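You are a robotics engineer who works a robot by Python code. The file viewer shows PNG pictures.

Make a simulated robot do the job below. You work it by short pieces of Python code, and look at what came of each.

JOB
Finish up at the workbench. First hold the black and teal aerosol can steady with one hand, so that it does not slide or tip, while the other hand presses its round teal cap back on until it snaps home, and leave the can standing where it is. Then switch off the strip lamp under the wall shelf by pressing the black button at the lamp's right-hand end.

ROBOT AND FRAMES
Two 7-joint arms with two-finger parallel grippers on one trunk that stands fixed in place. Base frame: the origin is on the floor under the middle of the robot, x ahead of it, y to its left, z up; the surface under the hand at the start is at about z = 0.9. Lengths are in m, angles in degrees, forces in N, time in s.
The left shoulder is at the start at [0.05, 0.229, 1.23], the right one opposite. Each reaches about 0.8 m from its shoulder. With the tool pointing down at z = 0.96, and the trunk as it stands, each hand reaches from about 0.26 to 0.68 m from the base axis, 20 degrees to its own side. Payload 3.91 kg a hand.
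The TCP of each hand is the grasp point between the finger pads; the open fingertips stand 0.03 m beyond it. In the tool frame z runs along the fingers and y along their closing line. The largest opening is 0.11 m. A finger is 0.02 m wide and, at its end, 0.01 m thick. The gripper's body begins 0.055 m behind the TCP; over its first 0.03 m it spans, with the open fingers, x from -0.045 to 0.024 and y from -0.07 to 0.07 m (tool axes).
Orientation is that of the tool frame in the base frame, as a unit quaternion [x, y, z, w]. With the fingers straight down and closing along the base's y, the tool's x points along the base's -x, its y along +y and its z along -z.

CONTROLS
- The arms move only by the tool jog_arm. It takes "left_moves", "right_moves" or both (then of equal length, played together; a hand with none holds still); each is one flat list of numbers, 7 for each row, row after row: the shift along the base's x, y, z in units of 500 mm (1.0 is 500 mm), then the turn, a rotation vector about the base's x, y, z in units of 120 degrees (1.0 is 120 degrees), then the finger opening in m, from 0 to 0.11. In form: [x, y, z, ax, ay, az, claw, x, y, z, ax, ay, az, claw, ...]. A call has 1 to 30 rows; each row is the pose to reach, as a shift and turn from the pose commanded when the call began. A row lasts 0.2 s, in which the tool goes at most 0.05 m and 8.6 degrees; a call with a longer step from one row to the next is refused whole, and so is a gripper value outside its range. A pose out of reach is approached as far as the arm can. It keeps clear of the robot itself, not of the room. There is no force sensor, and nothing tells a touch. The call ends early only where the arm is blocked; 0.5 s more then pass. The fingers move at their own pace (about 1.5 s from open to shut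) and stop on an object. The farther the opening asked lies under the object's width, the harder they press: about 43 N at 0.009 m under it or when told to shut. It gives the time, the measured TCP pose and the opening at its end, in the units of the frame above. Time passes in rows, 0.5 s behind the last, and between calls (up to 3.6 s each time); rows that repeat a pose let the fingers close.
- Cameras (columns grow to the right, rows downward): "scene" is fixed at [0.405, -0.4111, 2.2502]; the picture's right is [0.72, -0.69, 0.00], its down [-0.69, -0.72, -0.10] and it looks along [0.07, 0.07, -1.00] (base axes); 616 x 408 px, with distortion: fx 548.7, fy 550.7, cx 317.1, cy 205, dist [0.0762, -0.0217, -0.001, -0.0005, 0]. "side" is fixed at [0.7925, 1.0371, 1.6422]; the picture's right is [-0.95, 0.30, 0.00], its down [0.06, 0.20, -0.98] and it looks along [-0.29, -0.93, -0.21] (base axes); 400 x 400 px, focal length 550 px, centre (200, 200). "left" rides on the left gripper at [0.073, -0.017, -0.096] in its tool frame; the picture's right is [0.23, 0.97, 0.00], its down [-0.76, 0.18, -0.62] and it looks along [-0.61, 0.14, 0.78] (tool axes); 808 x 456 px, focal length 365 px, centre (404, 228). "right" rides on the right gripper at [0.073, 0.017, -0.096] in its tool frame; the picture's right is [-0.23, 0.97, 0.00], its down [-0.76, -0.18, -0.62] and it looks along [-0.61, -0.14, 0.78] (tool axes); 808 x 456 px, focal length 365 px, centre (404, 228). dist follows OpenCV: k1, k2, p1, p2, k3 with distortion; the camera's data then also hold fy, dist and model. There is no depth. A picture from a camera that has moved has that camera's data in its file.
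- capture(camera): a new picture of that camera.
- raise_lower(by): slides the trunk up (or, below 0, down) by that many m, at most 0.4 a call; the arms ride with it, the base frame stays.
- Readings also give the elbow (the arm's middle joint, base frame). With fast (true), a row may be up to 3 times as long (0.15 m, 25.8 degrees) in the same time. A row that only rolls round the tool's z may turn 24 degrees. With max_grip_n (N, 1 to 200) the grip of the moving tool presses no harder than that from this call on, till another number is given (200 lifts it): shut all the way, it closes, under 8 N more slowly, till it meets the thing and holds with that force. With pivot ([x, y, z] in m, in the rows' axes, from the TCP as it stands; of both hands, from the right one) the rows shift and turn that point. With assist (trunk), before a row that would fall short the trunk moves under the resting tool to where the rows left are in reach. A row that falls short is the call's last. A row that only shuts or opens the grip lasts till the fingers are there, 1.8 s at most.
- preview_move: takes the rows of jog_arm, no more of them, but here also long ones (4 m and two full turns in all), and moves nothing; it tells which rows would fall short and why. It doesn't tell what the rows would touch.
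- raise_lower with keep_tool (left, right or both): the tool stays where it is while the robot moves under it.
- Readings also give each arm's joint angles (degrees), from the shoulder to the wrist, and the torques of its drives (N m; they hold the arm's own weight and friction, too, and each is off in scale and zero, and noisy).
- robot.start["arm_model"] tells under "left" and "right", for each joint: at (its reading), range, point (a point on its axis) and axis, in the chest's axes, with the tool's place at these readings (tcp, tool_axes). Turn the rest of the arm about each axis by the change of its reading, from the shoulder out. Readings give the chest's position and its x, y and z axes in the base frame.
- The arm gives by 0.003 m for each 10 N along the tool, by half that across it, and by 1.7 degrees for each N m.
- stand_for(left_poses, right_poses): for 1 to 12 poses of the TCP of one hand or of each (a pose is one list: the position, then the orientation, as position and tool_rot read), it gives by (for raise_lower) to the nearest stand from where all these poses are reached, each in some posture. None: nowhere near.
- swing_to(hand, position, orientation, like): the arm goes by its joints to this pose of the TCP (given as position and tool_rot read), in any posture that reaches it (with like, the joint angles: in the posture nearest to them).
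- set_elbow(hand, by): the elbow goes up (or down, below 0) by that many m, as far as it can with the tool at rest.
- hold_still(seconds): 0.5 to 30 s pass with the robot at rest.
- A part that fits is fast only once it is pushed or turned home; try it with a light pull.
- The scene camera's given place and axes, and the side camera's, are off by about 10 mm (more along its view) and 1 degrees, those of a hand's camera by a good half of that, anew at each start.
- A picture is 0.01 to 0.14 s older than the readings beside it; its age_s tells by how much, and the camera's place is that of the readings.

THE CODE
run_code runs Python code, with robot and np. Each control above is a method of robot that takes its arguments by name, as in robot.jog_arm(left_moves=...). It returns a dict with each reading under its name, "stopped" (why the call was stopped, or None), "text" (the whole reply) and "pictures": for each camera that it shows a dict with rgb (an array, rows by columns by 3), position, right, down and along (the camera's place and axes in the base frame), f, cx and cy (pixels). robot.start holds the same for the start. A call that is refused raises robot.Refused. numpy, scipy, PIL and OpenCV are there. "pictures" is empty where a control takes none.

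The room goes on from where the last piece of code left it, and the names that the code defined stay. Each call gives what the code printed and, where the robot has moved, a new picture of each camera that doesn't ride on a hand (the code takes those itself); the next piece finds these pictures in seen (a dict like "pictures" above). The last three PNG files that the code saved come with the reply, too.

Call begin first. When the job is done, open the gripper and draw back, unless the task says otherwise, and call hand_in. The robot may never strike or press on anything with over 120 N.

Request:
begin()

```text
The code runs in /workdir/runs/start0.
time_s: 0.0
left_position: [0.3871, 0.2294, 1.4534]
left_tool_rot: [0.0, 1.0, -0.001, 0.0]
left_grip_width: 0.1098
left_joint angles: [162.7, 24.8, -133.8, 66.2, -32.8, 115.2, -151.5]
left_joint torques: [8.13, -2.81, 2.48, -4.35, 0.0, -0.02, 0.03]
left_elbow: [0.1499, 0.3466, 1.4999]
right_position: [0.3855, -0.2279, 1.4523]
right_tool_rot: [0.0, 1.0, 0.0, 0.001]
right_grip_width: 0.1102
right_joint angles: [162.6, 24.8, -133.5, 66.3, -33.0, 115.2, -151.4]
right_joint torques: [7.86, -3.41, 2.77, -4.12, 0.01, -0.02, -0.04]
right_elbow: [0.1518, -0.3484, 1.5009]
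trunk travel left (down, up): [-0.45, 0.053]
chest position: [0.0004, -0.0004, 1.2304]
chest axes: [[1.0, 0.0, 0.0], [0.0, 1.0, 0.0], [0.0, 0.0, 1.0]]
at 0 s; pictures: scene, side
```

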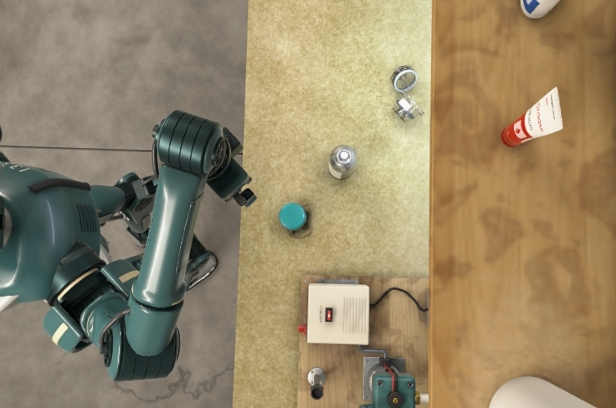

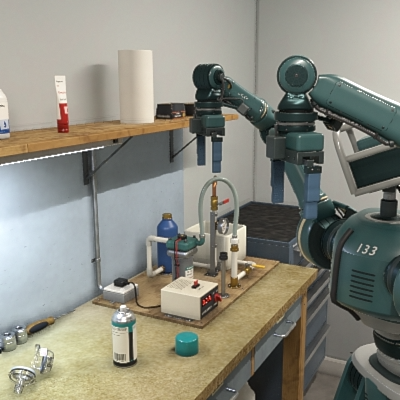

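```python
from PIL import Image
import json
print(robot.start.keys())
print(robot.start['arm_model'])
for k,v in robot.start['pictures'].items():
    print(k,{a:b for a,b in v.items() if a!='rgb'})
def save(p,name,scale=1,crop=None):
    im=Image.fromarray(np.array(p['rgb']).astype(np.uint8))
    if crop: im=im.crop(crop)
    if scale!=1: im=im.resize((int(im.width*scale),int(im.height*scale)),Image.LANCZOS)
    im.save(name)
L0=robot.capture(camera='left'); R0=robot.capture(camera='right')
print(L0['text'])
L0=L0['pictures']['left'];R0=R0['pictures']['right']
print({a:b for a,b in L0.items() if a!='rgb'})
print({a:b for a,b in R0.items() if a!='rgb'})
save(L0,'l.png',1.5);save(R0,'r.png',1.5)
save(robot.start['pictures']['side'],'s.png',3)
```

```text
dict_keys(['stopped', 'text', 'time_s', 'left_position', 'left_tool_rot', 'left_grip_width', 'left_joint angles', 'left_joint torques', 'left_elbow', 'right_position', 'right_tool_rot', 'right_grip_width', 'right_joint angles', 'right_joint torques', 'right_elbow', 'trunk travel left (down, up)', 'chest position', 'chest axes', 'pictures', 'arm_model'])
{'left': {'at': [162.71, 24.76, -133.76, 66.18, -32.8, 115.16, -151.51], 'range': [[-66.0, 170.0], [-23.0, 147.0], [-147.0, 147.0], [2.0, 144.0], [-164.0, 164.0], [-115.0, 115.0], [-172.0, 172.0]], 'point': [[0.05, 0.1646, 0.0], [0.05, 0.229, 0.0], [0.0751, 0.2679, 0.0806], [0.1486, 0.3457, 0.2705], [0.2239, 0.3173, 0.3266], [0.3861, 0.2294, 0.4136], [0.3862, 0.2293, 0.3586]], 'axis': [[0.0, -1.0, 0.0], [-0.9548, 0.0, 0.2971], [-0.2698, -0.4188, -0.8671], [0.6035, 0.6281, -0.4912], [-0.7954, 0.4309, -0.4263], [0.4769, 0.879, -0.0013], [-0.0005, 0.0018, 1.0]], 'slides': [False, False, False, False, False, False, False], 'tcp': [0.3862, 0.2291, 0.2236], 'tool_axes': [[-1.0,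 -0.0002, -0.0005], [-0.0002, 1.0, -0.0018], [0.0005, -0.0018, -1.0]]}, 'right': {'at': [162.64, 24.84, -133.51, 66.29, -33.04, 115.16, -151.35], 'range': [[-66.0, 170.0], [-23.0, 147.0], [-147.0, 147.0], [2.0, 144.0], [-164.0, 164.0], [-115.0, 115.0], [-172.0, 172.0]], 'point': [[0.05, -0.1646, 0.0], [0.05, -0.229, 0.0], [0.0752, -0.2681, 0.0805], [0.1489, -0.3461, 0.2702], [0.224, -0.3174, 0.3263], [0.386, -0.229, 0.4133], [0.3861, -0.229, 0.3583]], 'axis': [[0.0, -1.0, 0.0], [0.9544, 0.0, -0.2984], [0.2708, -0.4202, 0.8661], [-0.6059, 0.6247, 0.4925], [0.7938, 0.4336, 0.4266], [-0.4791, 0.8778, -0.0008], [0.0017, 0.0001, -1.0]], 'slides': [False, False, False, False, False, False, False], 'tcp': [0.3863, -0.229, 0.2233], 'tool_axes': [[-1.0, 0.0004, -0.0017], [0.0004, 1.0, 0.0001], [0.0017, 0.0001, -1.0]]}}
scene {'position': array([ 0.405 , -0.4111,  2.2502]), 'right': array([ 0.7246, -0.6891,  0.    ]), 'down': array([-0.6858, -0.7211, -0.0984]), 'along': array([ 0.0678,  0.0713, -0.9952]), 'f': 548.7, 'cx': 317.1, 'cy': 205.0, 'fy': 550.7, 'dist': array([ 0.0762, -0.0217, -0.001 , -0.0005,  0.    ]), 'model': 'radial', 'age_s': 0.033}
right {'position': array([ 0.3132, -0.211 ,  1.5479]), 'right': array([ 2.275e-01,  9.738e-01, -1.000e-04]), 'down': array([ 0.7614, -0.1777,  0.6234]), 'along': array([ 0.6071, -0.1419, -0.7819]), 'f': 365.4, 'cx': 404.0, 'cy': 228.0, 'age_s': 0.047}
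left {'position': array([0.313 , 0.2126, 1.5491]), 'right': array([-2.268e-01,  9.739e-01, -8.000e-04]), 'down': array([0.7614, 0.1778, 0.6235]), 'along': array([ 0.6074,  0.1408, -0.7818]), 'f': 365.4, 'cx': 404.0, 'cy': 228.0, 'age_s': 0.041}
side {'position': array([0.7925, 1.0371, 1.6422]), 'right': array([-0.9548,  0.2973,  0.    ]), 'down': array([ 0.0613,  0.1968, -0.9785]), 'along': array([-0.2909, -0.9343, -0.2061]), 'f': 549.5, 'cx': 200.0, 'cy': 200.0, 'age_s': 0.041}
taken
{'position': array([0.313 , 0.2126, 1.5491]), 'right': array([-2.268e-01,  9.739e-01, -8.000e-04]), 'down': array([0.7614, 0.1778, 0.6235]), 'along': array([ 0.6074,  0.1408, -0.7818]), 'f': 365.4, 'cx': 404.0, 'cy': 228.0, 'age_s': 0.041}
{'position': array([ 0.3132, -0.211 ,  1.5479]), 'right': array([ 2.275e-01,  9.738e-01, -1.000e-04]), 'down': array([ 0.7614, -0.1777,  0.6234]), 'along': array([ 0.6071, -0.1419, -0.7819]), 'f': 365.4, 'cx': 404.0, 'cy': 228.0, 'age_s': 0.047}
at 0 s; pictures: l.png, r.png, s.png
```

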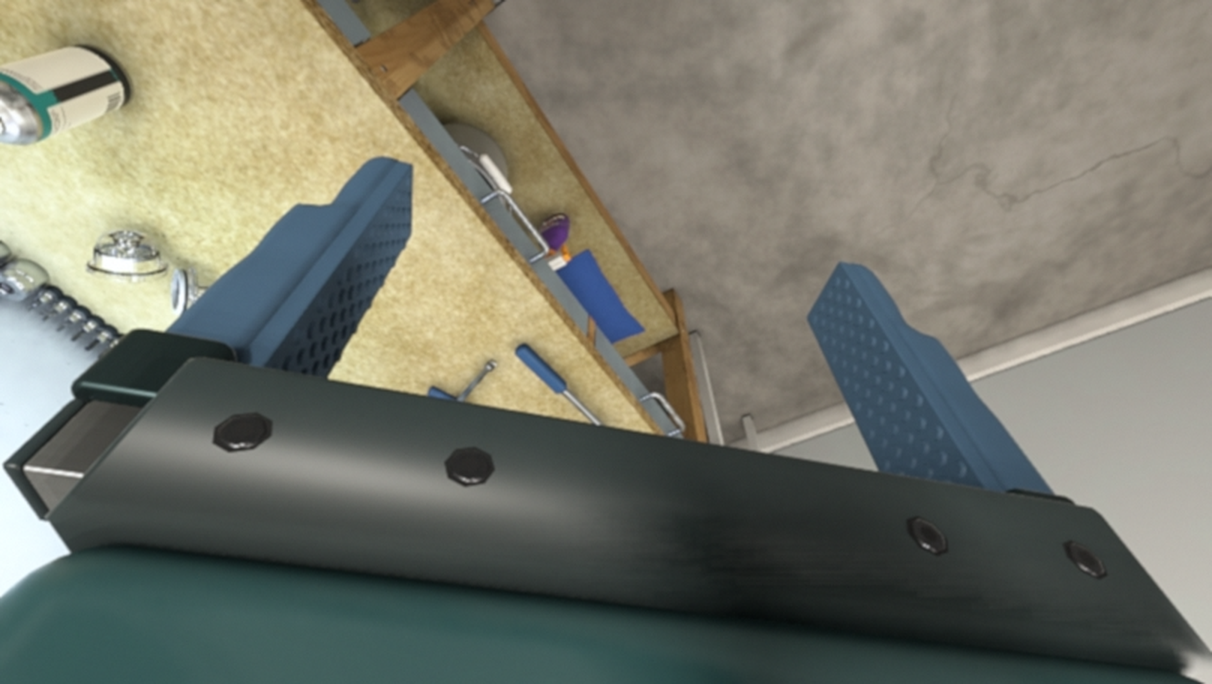

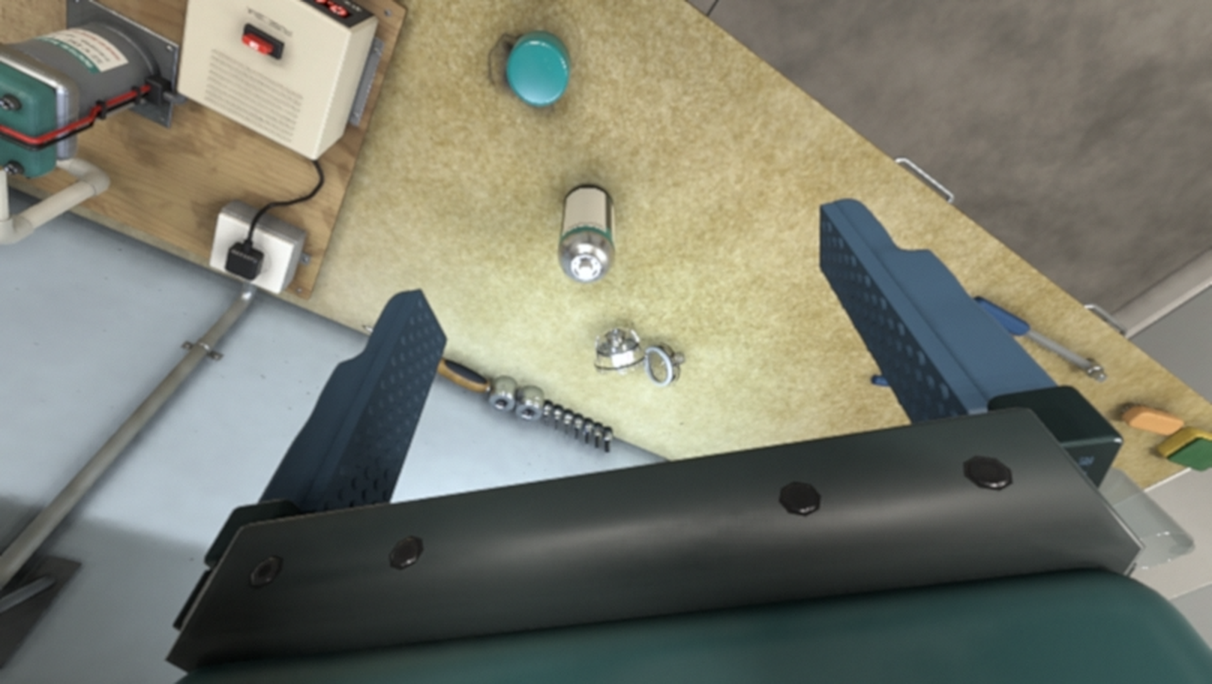

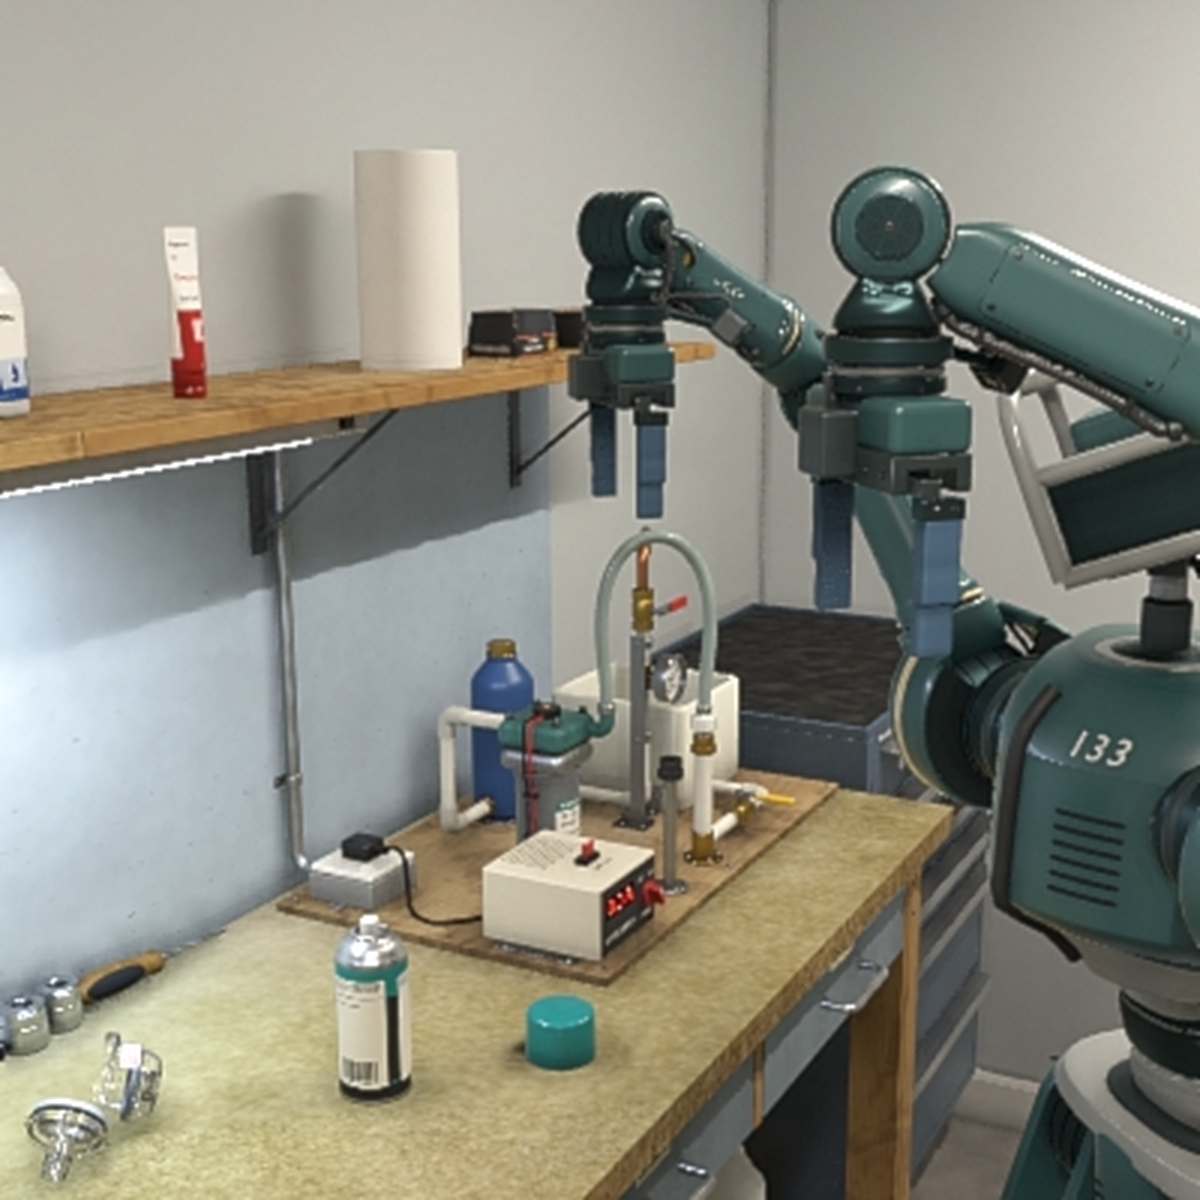

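```python
import cv2
from scipy.spatial.transform import Rotation as Rot
def Kd(p):
    K=np.array([[p['f'],0,p['cx']],[0,p.get('fy',p['f']),p['cy']],[0,0,1.]])
    return K,np.array(p.get('dist',np.zeros(5)),float)
def ray(p,u,v):
    K,d=Kd(p)
    x,y=cv2.undistortPoints(np.array([[[u,v]]],float),K,d)[0,0]
    r=x*np.array(p['right'])+y*np.array(p['down'])+np.array(p['along'])
    return np.array(p['position']),r/np.linalg.norm(r)
def proj(p,X):
    K,d=Kd(p)
    M=np.array([p['right'],p['down'],p['along']])
    c=(np.atleast_2d(X)-p['position'])@M.T
    return cv2.projectPoints(c.astype(float),np.zeros(3),np.zeros(3),K,d)[0][:,0,:].squeeze()
def onz(p,u,v,z):
    o,r=ray(p,u,v); return o+r*(z-o[2])/r[2]
def tri(*obs):
    A=np.zeros((3,3));b=np.zeros(3);rs=[]
    for p,u,v in obs:
        o,r=ray(p,u,v);P=np.eye(3)-np.outer(r,r);A+=P;b+=P@o;rs.append((o,P))
    X=np.linalg.solve(A,b)
    return X,[round(float(np.linalg.norm(P@(X-o))),4) for o,P in rs]
np.set_printoptions(precision=4,suppress=True)
SC0=robot.start['pictures']['scene'];SD0=robot.start['pictures']['side']
save(SC0,'a.png',6,(260,120,400,260))
save(R0,'b.png',6,(310,0,470,200))
save(SD0,'c.png',8,(0,110,160,190))
```

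```text
at 0 s; pictures: a.png, b.png, c.png
```

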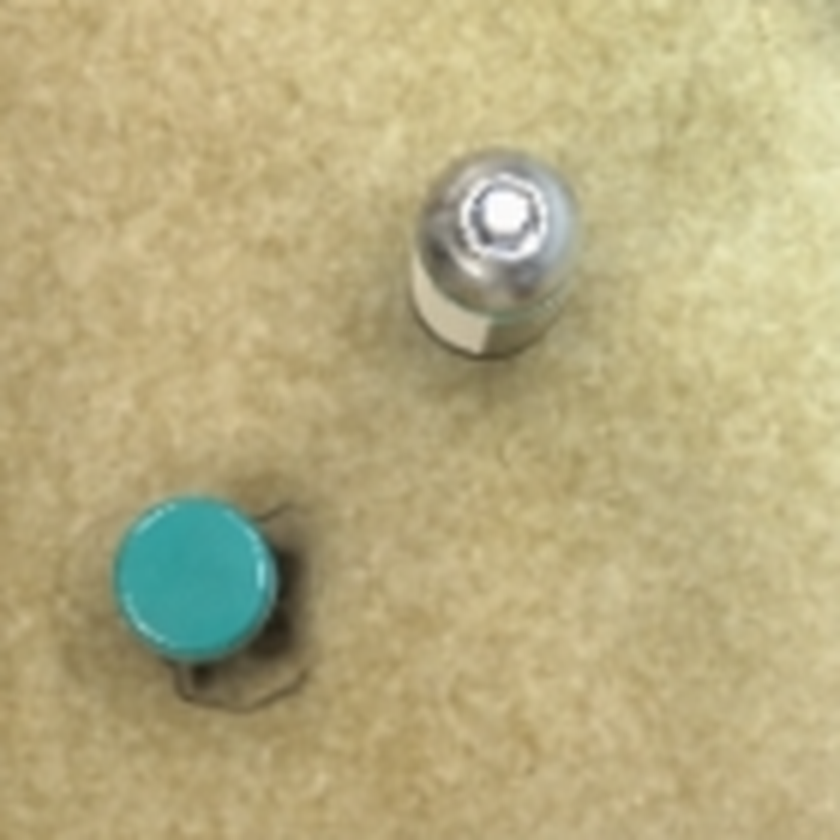

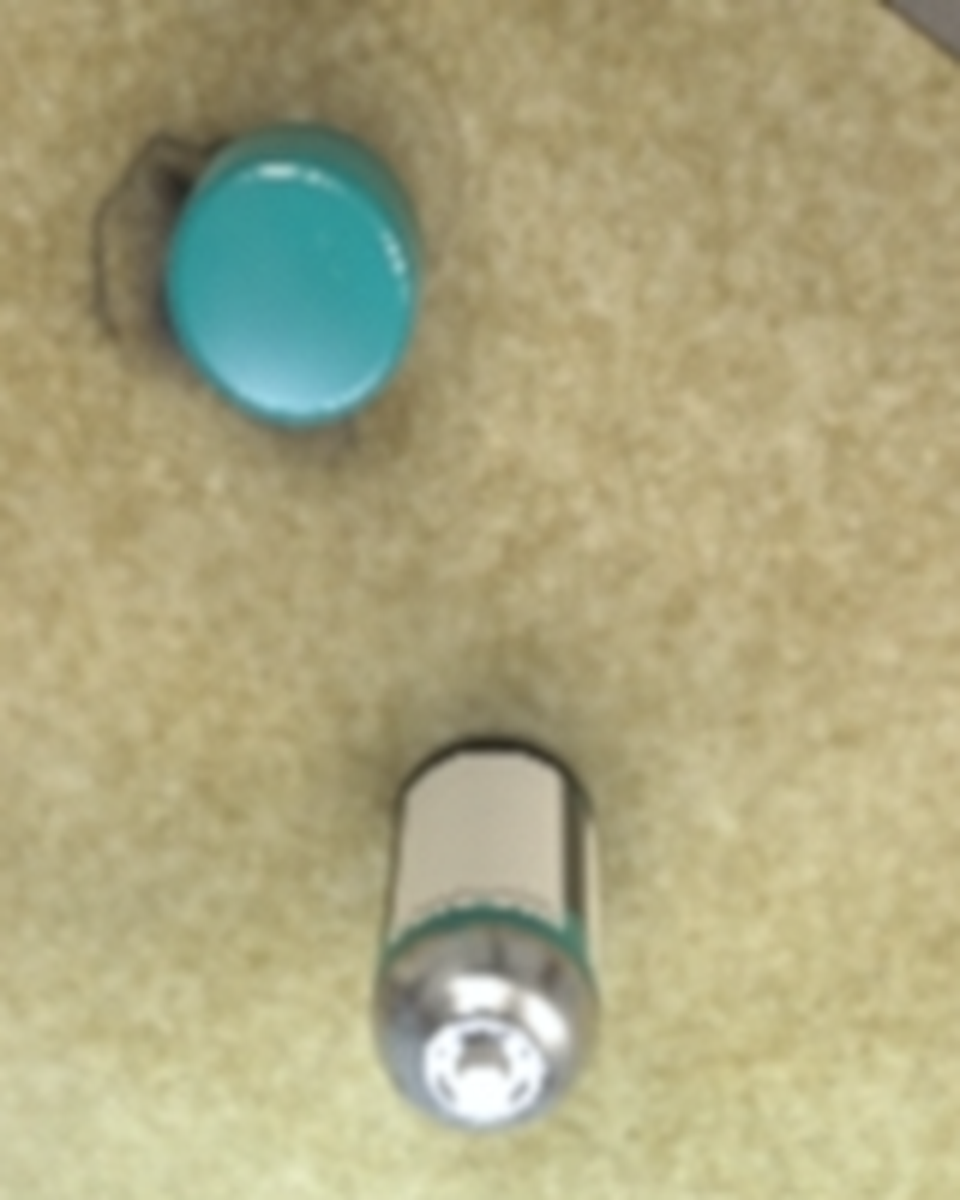

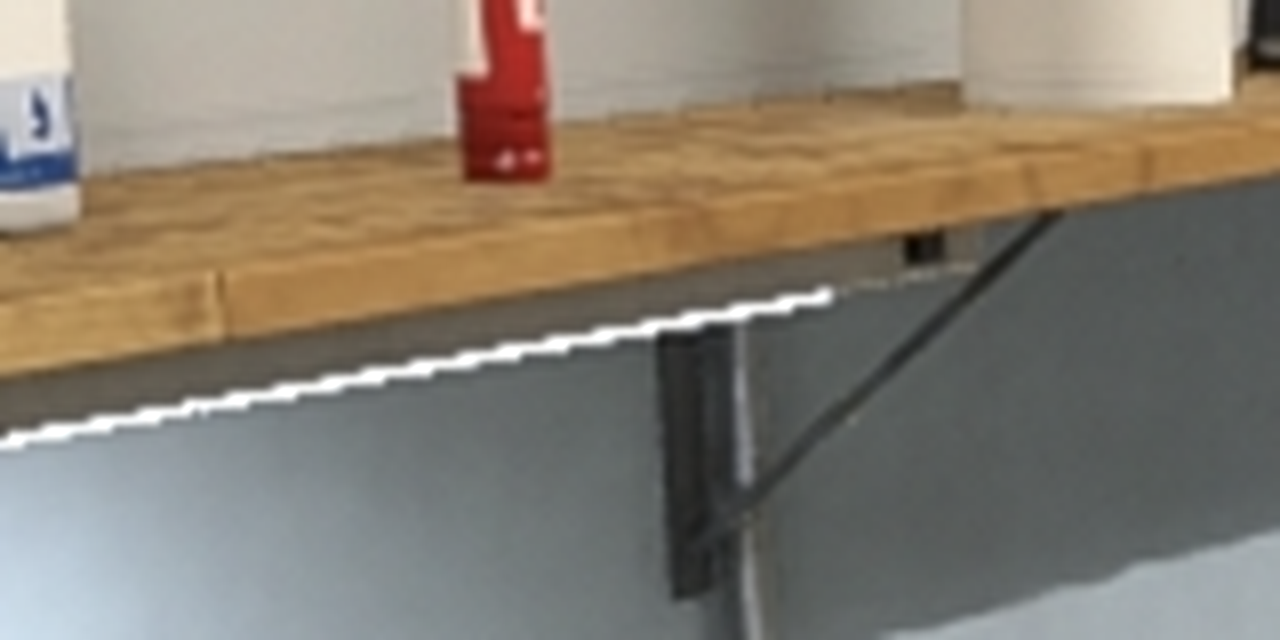

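```python
# pixel = crop origin + (p)/scale -0.5
noz=tri((SC0,260+505/6-.5,120+211/6-.5),(R0,310+482/6-.5,1090/6-.5),(SD0,370/3-.5,918/3-.5))
print('nozzle',noz)
capt=tri((SC0,260+195/6-.5,120+577/6-.5),(R0,310+291/6-.5,295/6-.5),(SD0,560/3-.5,1009/3-.5))
print('cap top',capt)
# power unit switch
print('switch',tri((SC0,328.5,315),(R0,258/1.5,43/1.5),(SD0,586/3,848/3)))
print('board corner',tri((SC0,300,276),(R0,407/1.5,10/1.5),(SD0,607/3,968/3)))
for z in (0.88,0.9,0.92):
  print('bench edge',z,onz(SC0,248,0,z),onz(SC0,232,407,z),onz(SD0,948/3,808/3,z),onz(SD0,560/3,1199/3,z),onz(R0,690/1.5,0,z),onz(R0,1211/1.5,412/1.5,z))
  print('can base',onz(SD0,375/3,1085/3,z),'cap base',onz(SD0,560/3,1055/3,z))
print('tube',tri((SC0,513,135),(SD0,189/3,395/3)))
for z in (1.35,1.4,1.45):
  print('shelf edge',z,onz(SC0,432,0,z),onz(SC0,430,407,z),onz(SD0,0,110+300/8,z),onz(SD0,160,110+115/8,z),onz(SD0,714/3,345/3,z))
```

```text
nozzle (array([ 0.5907, -0.2922,  1.0834]), [0.0106, 0.0077, 0.0038])
cap top (array([ 0.4233, -0.2998,  0.9736]), [0.0094, 0.0052, 0.0074])
switch (array([ 0.3338, -0.512 ,  1.0395]), [0.0074, 0.0009, 0.0081])
board corner (array([ 0.3436, -0.4093,  0.9528]), [0.0062, 0.0021, 0.0083])
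bench edge 0.88 [0.7334 0.1921 0.88  ] [ 0.0165 -0.5238  0.88  ] [-0.3286 -0.9211  0.88  ] [ 0.4594 -0.1436  0.88  ] [ 0.4084 -0.1436  0.88  ] [1.2217 0.6546 0.88  ]
can base [ 0.5726 -0.3778  0.88  ] cap base [ 0.391 -0.383  0.88 ]
bench edge 0.9 [0.7286 0.1833 0.9   ] [ 0.0222 -0.5222  0.9   ] [-0.2991 -0.8698  0.9   ] [ 0.4681 -0.1126  0.9   ] [ 0.4055 -0.1456  0.9   ] [1.1945 0.6287 0.9   ]
can base [ 0.5783 -0.3406  0.9   ] cap base [ 0.4016 -0.3457  0.9   ]
bench edge 0.92 [0.7238 0.1745 0.92  ] [ 0.0278 -0.5205  0.92  ] [-0.2697 -0.8184  0.92  ] [ 0.4769 -0.0816  0.92  ] [ 0.4027 -0.1476  0.92  ] [1.1673 0.6028 0.92  ]
can base [ 0.5841 -0.3035  0.92  ] cap base [ 0.4121 -0.3085  0.92  ]
tube (array([ 0.7067, -0.4714,  1.52  ]), [0.0028, 0.0028])
shelf edge 1.35 [ 0.8456 -0.2294  1.35  ] [ 0.3757 -0.6997  1.35  ] [ 0.9242 -1.7167  1.35  ] [-0.1476 -2.984   1.35  ] [-1.1634 -4.0029  1.35  ]
shelf edge 1.4 [ 0.8211 -0.2395  1.4   ] [ 0.3773 -0.6837  1.4   ] [ 0.9017 -1.2455  1.4   ] [ 0.0132 -2.2959  1.4   ] [-0.8287 -3.1405  1.4   ]
shelf edge 1.45 [ 0.7966 -0.2496  1.45  ] [ 0.379  -0.6677  1.45  ] [ 0.8791 -0.7743  1.45  ] [ 0.1741 -1.6078  1.45  ] [-0.494  -2.2781  1.45  ]
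at 0 s; pictures: none, as the robot has not moved
```

```python
state={'r':robot.start}
cmd={'left':[np.array([0.3863,0.229,1.4533]),Rot.from_quat([0,1,0,0])],'right':[np.array([0.3863,-0.229,1.4533]),Rot.from_quat([0,1,0,0])]}
grip={'left':0.11,'right':0.11}
def meas(h,r=None):
    r=r or state['r']; return np.array(r[h+'_position']),Rot.from_quat(r[h+'_tool_rot'])
def show(r,hs=('left','right')):
    print('t',r['time_s'],'stopped',r['stopped'],'chest',r.get('chest position'))
    for h in hs:
        p,R=meas(h,r)
        print(h,p,'err mm',np.round((p-cmd[h][0])*1000,1),'rot err',np.round(np.degrees((R*cmd[h][1].inv()).as_rotvec()),2),'w',r[h+'_grip_width'],'\n   q',r[h+'_joint angles'],'elbow',r[h+'_elbow'],'\n   tq',r[h+'_joint torques'])
def rows_for(h,p,R,g,step=0.03,astep=6,n=None,hold=0):
    p0,R0_=cmd[h]
    d=np.array(p)-p0; rv=(R*R0_.inv()).as_rotvec()
    if n is None: n=max(1,int(np.ceil(np.linalg.norm(d)/step-1e-9)),int(np.ceil(np.degrees(np.linalg.norm(rv))/astep-1e-9)))
    rows=[list(d*(i/n)/0.5)+list(np.degrees(rv)*(i/n)/120)+[g] for i in range(1,n+1)]
    rows+= [rows[-1]]*hold
    return rows
def flat(rows): return [float(x) for r in rows for x in r]
def move(h,p=None,R=None,g=None,step=0.03,astep=6,hold=0,quiet=False,**kw):
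    p=cmd[h][0].copy() if p is None else np.array(p,float); R=cmd[h][1] if R is None else R
    g=grip[h] if g is None else g
    rows=rows_for(h,p,R,g,step,astep,hold=hold)
    if len(rows)>30:
        pm=(p+cmd[h][0])/2; Rm=Rot.from_rotvec((R*cmd[h][1].inv()).as_rotvec()/2)*cmd[h][1]
        r=move(h,pm,Rm,g,step,astep,0,True,**kw)
        if r['stopped']: return r
        return move(h,p,R,g,step,astep,hold,quiet,**kw)
    r=robot.jog_arm(**{h+'_moves':flat(rows)},**kw)
    state['r']=r; cmd[h]=[p,R]; grip[h]=g
    pm,Rm=meas(h,r)
    if r['stopped'] or np.linalg.norm(pm-p)>0.004: print('!!!',r['text'])
    if not quiet: show(r,(h,))
    return r
def prev(h,p,R,g=None):
    rows=rows_for(h,p,R,grip[h] if g is None else g,0.04,8)
    if len(rows)>30: rows=rows_for(h,p,R,grip[h] if g is None else g,n=30)
    print(robot.preview_move(**{h+'_moves':flat(rows)})['text'])
def down(yaw): return Rot.from_euler('z',yaw,degrees=True)*Rot.from_quat([0,1,0,0])
def horiz(az,tilt,roll=0):
    a,t=np.radians(az),np.radians(tilt)
    z=np.array([np.cos(a)*np.cos(t),np.sin(a)*np.cos(t),-np.sin(t)])
    x=np.array([np.cos(a)*np.sin(t),np.sin(a)*np.sin(t),np.cos(t)])
    return Rot.from_matrix(np.c_[x,np.cross(z,x),z])*Rot.from_euler('z',roll,degrees=True)
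AM=robot.start['arm_model']
def fk(h,q,chest=np.array([0,0,1.2304])):
    m=AM[h];R=Rot.identity();t=np.zeros(3);pts=[]
    for i in range(7):
        a=np.array(m['axis'][i]);a=a/np.linalg.norm(a);c=np.array(m['point'][i])
        pts.append(R.apply(c)+t+chest)
        Ri=Rot.from_rotvec(a*np.radians(q[i]-m['at'][i]))
        t=R.apply(c-Ri.apply(c))+t;R=R*Ri
    return R.apply(m['tcp'])+t+chest,R*Rot.from_matrix(np.array(m['tool_axes']).T),np.array(pts)
from scipy.optimize import least_squares
def ik(h,p,R,q0,cz=1.2304,w=0.0005):
    rg=np.array(AM[h]['range']);q0=np.clip(q0,rg[:,0]+1,rg[:,1]-1)
    def f(q):
        pp,RR,_=fk(h,q,np.array([0,0,cz]))
        return np.r_[(pp-p)*10,(RR*R.inv()).as_rotvec()*2,w*np.radians(q-q0)]
    s=least_squares(f,q0,bounds=(rg[:,0],rg[:,1]))
    return s.x,np.linalg.norm(s.fun[:6]),fk(h,s.x,np.array([0,0,cz]))[2]
def pose(p,R): return [float(x) for x in list(p)+list(R.as_quat())]
for az,t in [(-44,0),(-44,10),(-44,20),(-44,30),(-55,15),(-35,15)]:
    print(az,t,robot.stand_for(left_poses=[pose([0.59,-0.292,0.985],horiz(az,t))])['text'])
print(robot.stand_for(left_poses=[pose([0.59,-0.292,0.985],horiz(-44,15))],right_poses=[pose([0.59,-0.292,1.07],down(-44)),pose([0.59,-0.292,1.17],down(-44)),pose([0.423,-0.3,0.96],down(-44))])['text'])
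prev('right',[0.42,-0.26,1.22],down(0))
print('hose top',tri((SD0,655/3,535/3),(SC0,385,407)))
```

```text
-44 0 by: -0.2
-44 10 by: -0.2
-44 20 by: -0.2
-44 30 by: None
-55 15 by: -0.2
-35 15 by: -0.2
by: None
every row is in reach
hose top (array([ 0.27  , -0.6338,  1.3455]), [0.057, 0.057])
at 0 s; pictures: scene, side
```

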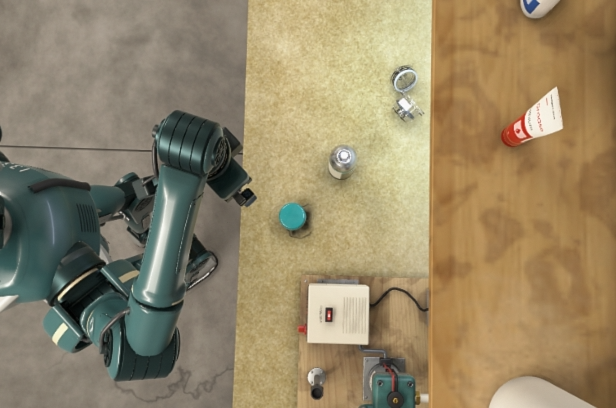

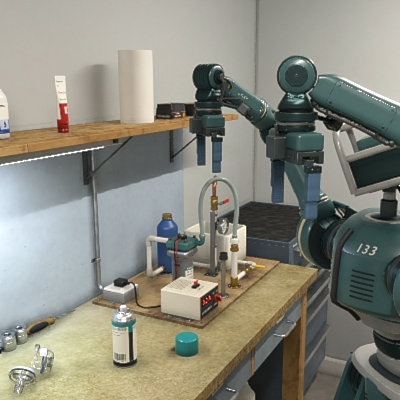

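```python
rng=np.random.default_rng(0)
def iks(h,p,R,cz,n=12):
    out=[];rg=np.array(AM[h]['range'])
    for i in range(n):
        q,e,pts=ik(h,np.array(p),R,rng.uniform(rg[:,0],rg[:,1]),cz)
        if e<0.005: out.append((q,pts))
    return out
for cz in (1.03,1.08,1.13):
    print('cz',cz)
    for t in (10,20):
        o=iks('left',[0.59,-0.292,0.985],horiz(-44,t),cz)
        print(' tilt',t,len(o))
        for q,pts in o[:4]: print('   ',np.round(q),pts[3])
for z in (1.07,1.10,1.13):
  for yaw in (-44,0,46):
    print(z,yaw,robot.stand_for(left_poses=[pose([0.59,-0.292,0.985],horiz(-44,15))],right_poses=[pose([0.59,-0.292,z],down(yaw))])['text'])
for z in (0.985,1.0):
  for az in (-65,-55,-44,-35,-25):
    print(z,az,[robot.stand_for(left_poses=[pose([0.59,-0.292,z],horiz(az,t))])['text'] for t in (0,10,20,25)])
```

```text
cz 1.03
 tilt 10 5
    [ 107.  -23. -122.   53.   18.  -22.  -64.] [0.3193 0.0923 1.1028]
    [  69.  -23.  -58.   53.   11.  -34. -144.] [0.3145 0.0923 0.9413]
    [  79.  -19.  -75.   53. -164.   31.   55.] [0.3329 0.1102 0.9814]
    [  79.  -19.  -75.   53. -164.   31.   55.] [0.3329 0.1102 0.9814]
 tilt 20 4
    [ 107.  -23. -116.   49.   58.  -21. -109.] [0.3189 0.0914 1.1026]
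    [  79.  -23.  -64.   49.   29.  -41. -147.] [0.3246 0.0913 0.9835]
    [ 107.  -23. -116.   49. -122.   21.   71.] [0.3191 0.0916 1.1024]
    [  81.  -22.  -68.   49. -148.   40.   36.] [0.3275 0.0948 0.9913]
cz 1.08
 tilt 10 0
 tilt 20 5
    [  78.  -21.  -77.   49. -151.   34.   44.] [0.3281 0.1006 1.028 ]
    [  81.  -20.  -81.   49.   31.  -33. -133.] [0.3303 0.1023 1.0369]
    [  84.  -20.  -87.   49. -146.   31.   53.] [0.3329 0.1038 1.0512]
    [ 100.  -23. -115.   49.   44.  -21. -100.] [0.3257 0.0912 1.119 ]
cz 1.13
 tilt 10 1
    [  81.  -20. -102.   48.   -3.  -24.  -82.] [0.3303 0.1036 1.0827]
 tilt 20 3
    [  73.  -21.  -78.   46. -157.   30.   47.] [0.3202 0.0974 1.0511]
    [  91.  -23. -112.   46. -149.   22.   82.] [0.3282 0.0909 1.125 ]
    [  77.  -21.  -86.   46. -155.   28.   54.] [0.3251 0.0995 1.0663]
1.07 -44 by: -0.1
1.07 0 by: -0.1
1.07 46 by: -0.1
1.1 -44 by: -0.1
1.1 0 by: -0.1
1.1 46 by: -0.1
1.13 -44 by: -0.1
1.13 0 by: -0.1
1.13 46 by: -0.1
0.985 -65 ['by: -0.2', 'by: -0.2', 'by: None', 'by: None']
0.985 -55 ['by: -0.2', 'by: -0.2', 'by: -0.2', 'by: None']
0.985 -44 ['by: -0.2', 'by: -0.2', 'by: -0.2', 'by: -0.2']
0.985 -35 ['by: -0.2', 'by: -0.2', 'by: -0.2', 'by: None']
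0.985 -25 ['by: None', 'by: None', 'by: None', 'by: None']
1.0 -65 ['by: -0.2', 'by: -0.2', 'by: None', 'by: None']
1.0 -55 ['by: -0.2', 'by: -0.2', 'by: -0.1', 'by: None']
1.0 -44 ['by: -0.2', 'by: -0.2', 'by: -0.1', 'by: -0.1']
1.0 -35 ['by: -0.2', 'by: -0.2', 'by: -0.2', 'by: None']
1.0 -25 ['by: None', 'by: None', 'by: None', 'by: None']
at 0 s; pictures: scene, side
```

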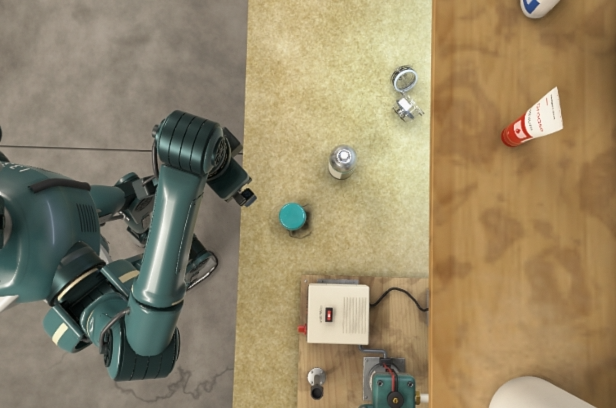

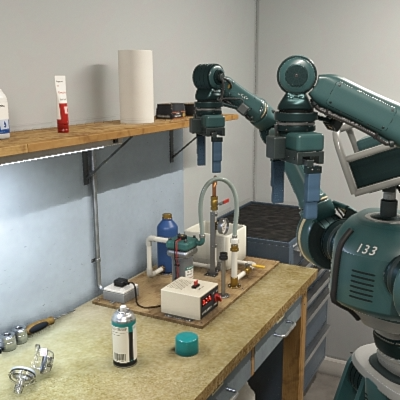

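```python
views={'left':[],'right':[]}
def cap(h,name=None,scale=1.5):
    r=robot.capture(camera=h);p=r['pictures'][h]
    if h in views:
        p['tcp'],p['R']=meas(h); p['cp'],p['cR']=cmd[h][0].copy(),cmd[h][1]
        views[h].append(p)
    if name: save(p,name,scale)
    return p
r=move('right',[0.42,-0.26,1.22],down(0))
p=cap('right','r.png')
print(robot.capture(camera='right').keys())
```

```text
t 2.1 stopped None chest [0.0003, -0.0004, 1.2304]
right [ 0.4187 -0.2598  1.219 ] err mm [-1.3  0.2 -1. ] rot err [ 0.   -0.11 -0.11] w 0.1102 
   q [141.4, 49.9, -123.8, 103.0, -58.4, 91.8, -136.0] elbow [0.1911, -0.4538, 1.388] 
   tq [9.79, -5.78, 5.46, -3.0, 0.02, -0.05, -0.04]
dict_keys(['stopped', 'text', 'taken', 'pictures'])
at 2 s; pictures: scene, side, r.png
```

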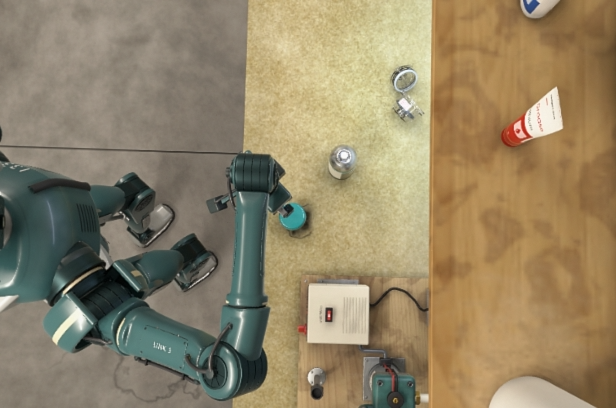

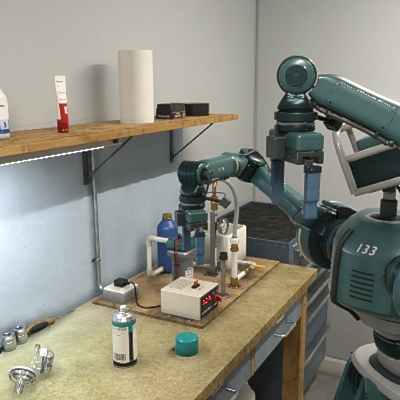

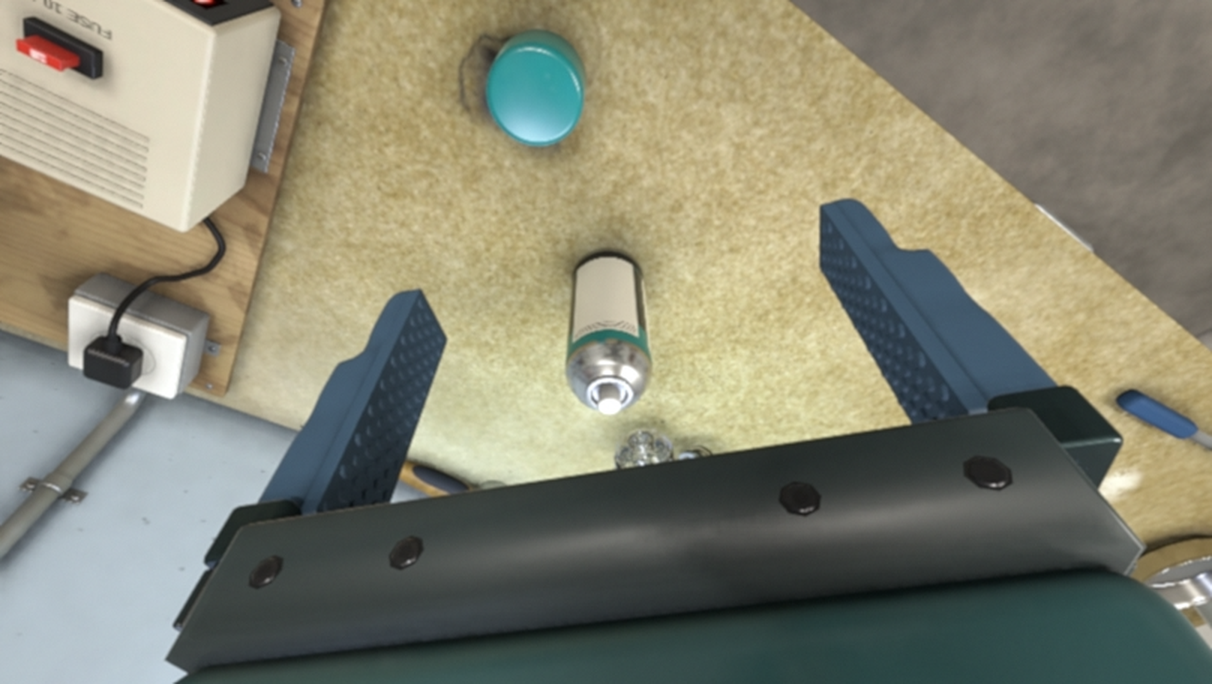

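```python
def tilted(yaw,pitch,side=0):
    # pitch>0: fingers swing forward (toward the yaw direction)
    return Rot.from_euler('z',yaw,degrees=True)*Rot.from_euler('y',-pitch,degrees=True)*Rot.from_euler('x',side,degrees=True)*Rot.from_quat([0,1,0,0])
for P,R in [([0.39,-0.31,1.15],tilted(15,0)),([0.42,-0.22,1.15],tilted(-40,0)),([0.49,-0.18,1.17],tilted(-85,0))]:
    r=move('right',P,R); p=cap('right','v%d.png'%len(views['right']),1)
```

```text
t 3.4 stopped None chest [0.0004, -0.0005, 1.23]
right [ 0.3893 -0.3093  1.1484] err mm [-0.7  0.7 -1.6] rot err [ 0.14 -0.21 -0.07] w 0.1102 
   q [136.1, 65.3, -123.6, 114.2, -70.2, 91.0, -151.2] elbow [0.1562, -0.5054, 1.3286] 
   tq [7.75, -6.62, 5.63, -2.1, 0.12, -0.03, -0.09]
t 5.8 stopped None chest [0.0004, -0.0004, 1.2307]
right [ 0.4191 -0.2181  1.1504] err mm [-0.9  1.9  0.4] rot err [-0.32  0.12 -0.13] w 0.1102 
   q [133.5, 46.1, -124.5, 109.0, -63.0, 81.2, -88.3] elbow [0.2207, -0.4401, 1.3783] 
   tq [10.67, -3.54, 5.66, -2.36, -0.02, -0.11, -0.06]
t 7.8 stopped None chest [-0.0011, 0.0006, 1.2292]
right [ 0.4912 -0.1805  1.171 ] err mm [ 1.2 -0.5  1. ] rot err [-0.08  0.08 -0.06] w 0.1102 
   q [129.6, 31.6, -124.3, 89.2, -56.5, 81.5, -50.1] elbow [0.2666, -0.3743, 1.3946] 
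   tq [12.31, -1.93, 5.32, -2.83, -0.06, -0.17, -0.11]
at 8 s; pictures: scene, side, v1.png, v2.png, v3.png
```

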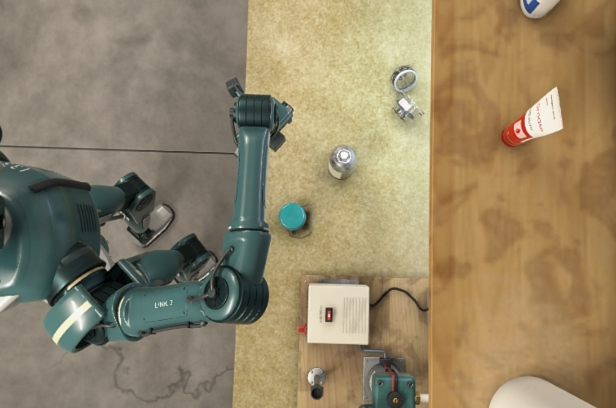

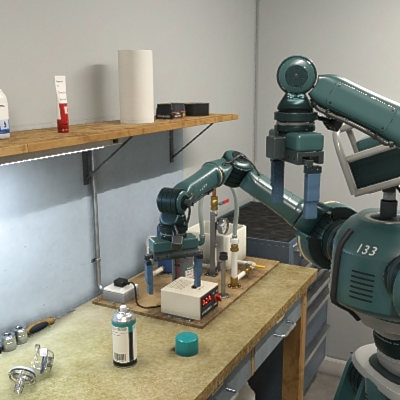

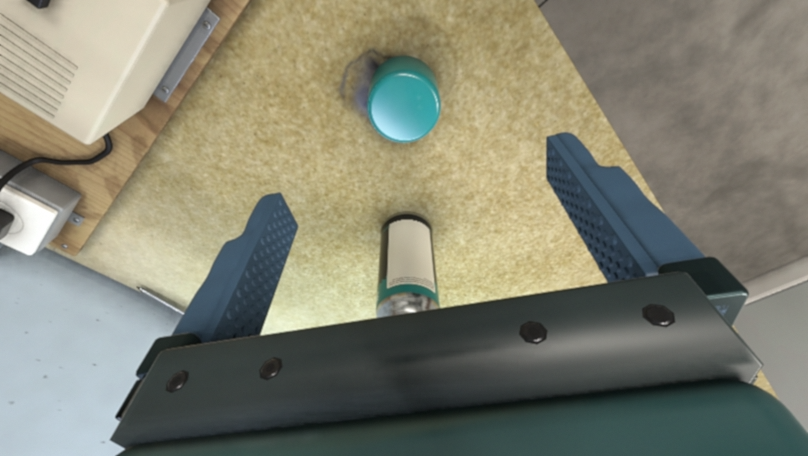

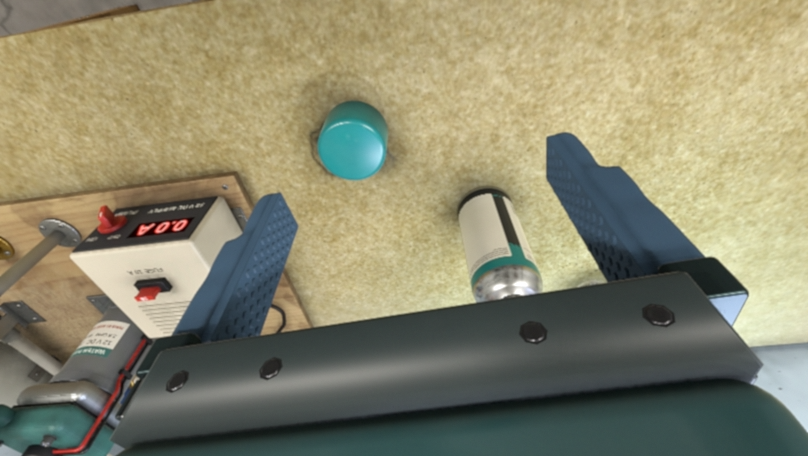

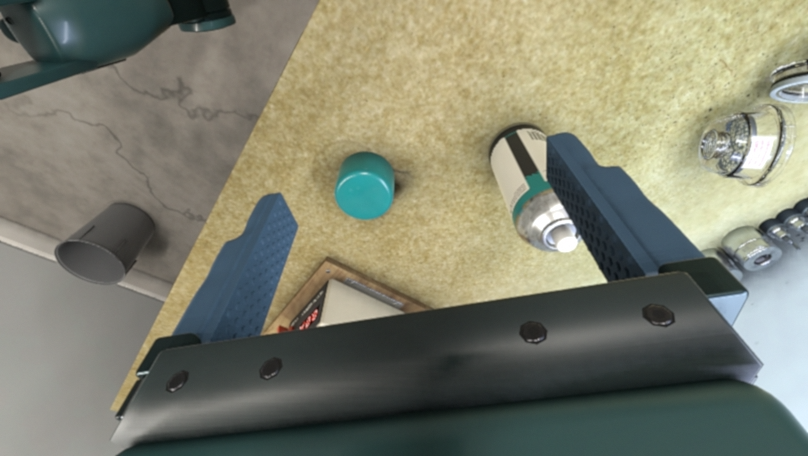

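```python
for P,R in [([0.55,-0.21,1.19],tilted(-135,0)),([0.50,-0.24,1.19],tilted(-90,-22)),([0.47,-0.27,1.17],tilted(-20,-22))]:
    prev('right',P,R)
    r=move('right',P,R); p=cap('right','v%d.png'%len(views['right']),1)
```

```text
every row is in reach
t 10.0 stopped None chest [0.0007, 0.0, 1.2293]
right [ 0.55   -0.2112  1.1893] err mm [ 0.  -1.2 -0.7] rot err [-0.09  0.21 -0.23] w 0.1102 
   q [124.7, 27.5, -123.5, 69.9, -56.2, 87.6, -12.2] elbow [0.285, -0.3591, 1.383] 
   tq [14.23, -2.28, 4.59, -2.97, -0.06, -0.14, -0.09]
every row is in reach
t 12.2 stopped None chest [0.0009, -0.0003, 1.2293]
right [ 0.5007 -0.2398  1.1898] err mm [ 0.7  0.2 -0.2] rot err [-0.08  0.03  0.25] w 0.1102 
   q [120.4, 49.9, -110.4, 84.6, -52.7, 83.7, -58.3] elbow [0.2361, -0.4543, 1.3299] 
   tq [12.3, -4.5, 6.08, -1.65, 0.23, -0.37, -0.02]
every row is in reach
t 15.1 stopped None chest [-0.0004, 0.0006, 1.2312]
right [ 0.4695 -0.2696  1.1712] err mm [-0.5  0.4  1.2] rot err [-0.   -0.11  0.17] w 0.1102 
   q [113.7, 43.7, -107.1, 76.3, -55.9, 107.3, -126.3] elbow [0.2693, -0.4292, 1.3193] 
   tq [12.38, -3.36, 5.66, -1.57, 0.34, 0.12, -0.1]
at 15 s; pictures: scene, side, v4.png, v5.png, v6.png
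```

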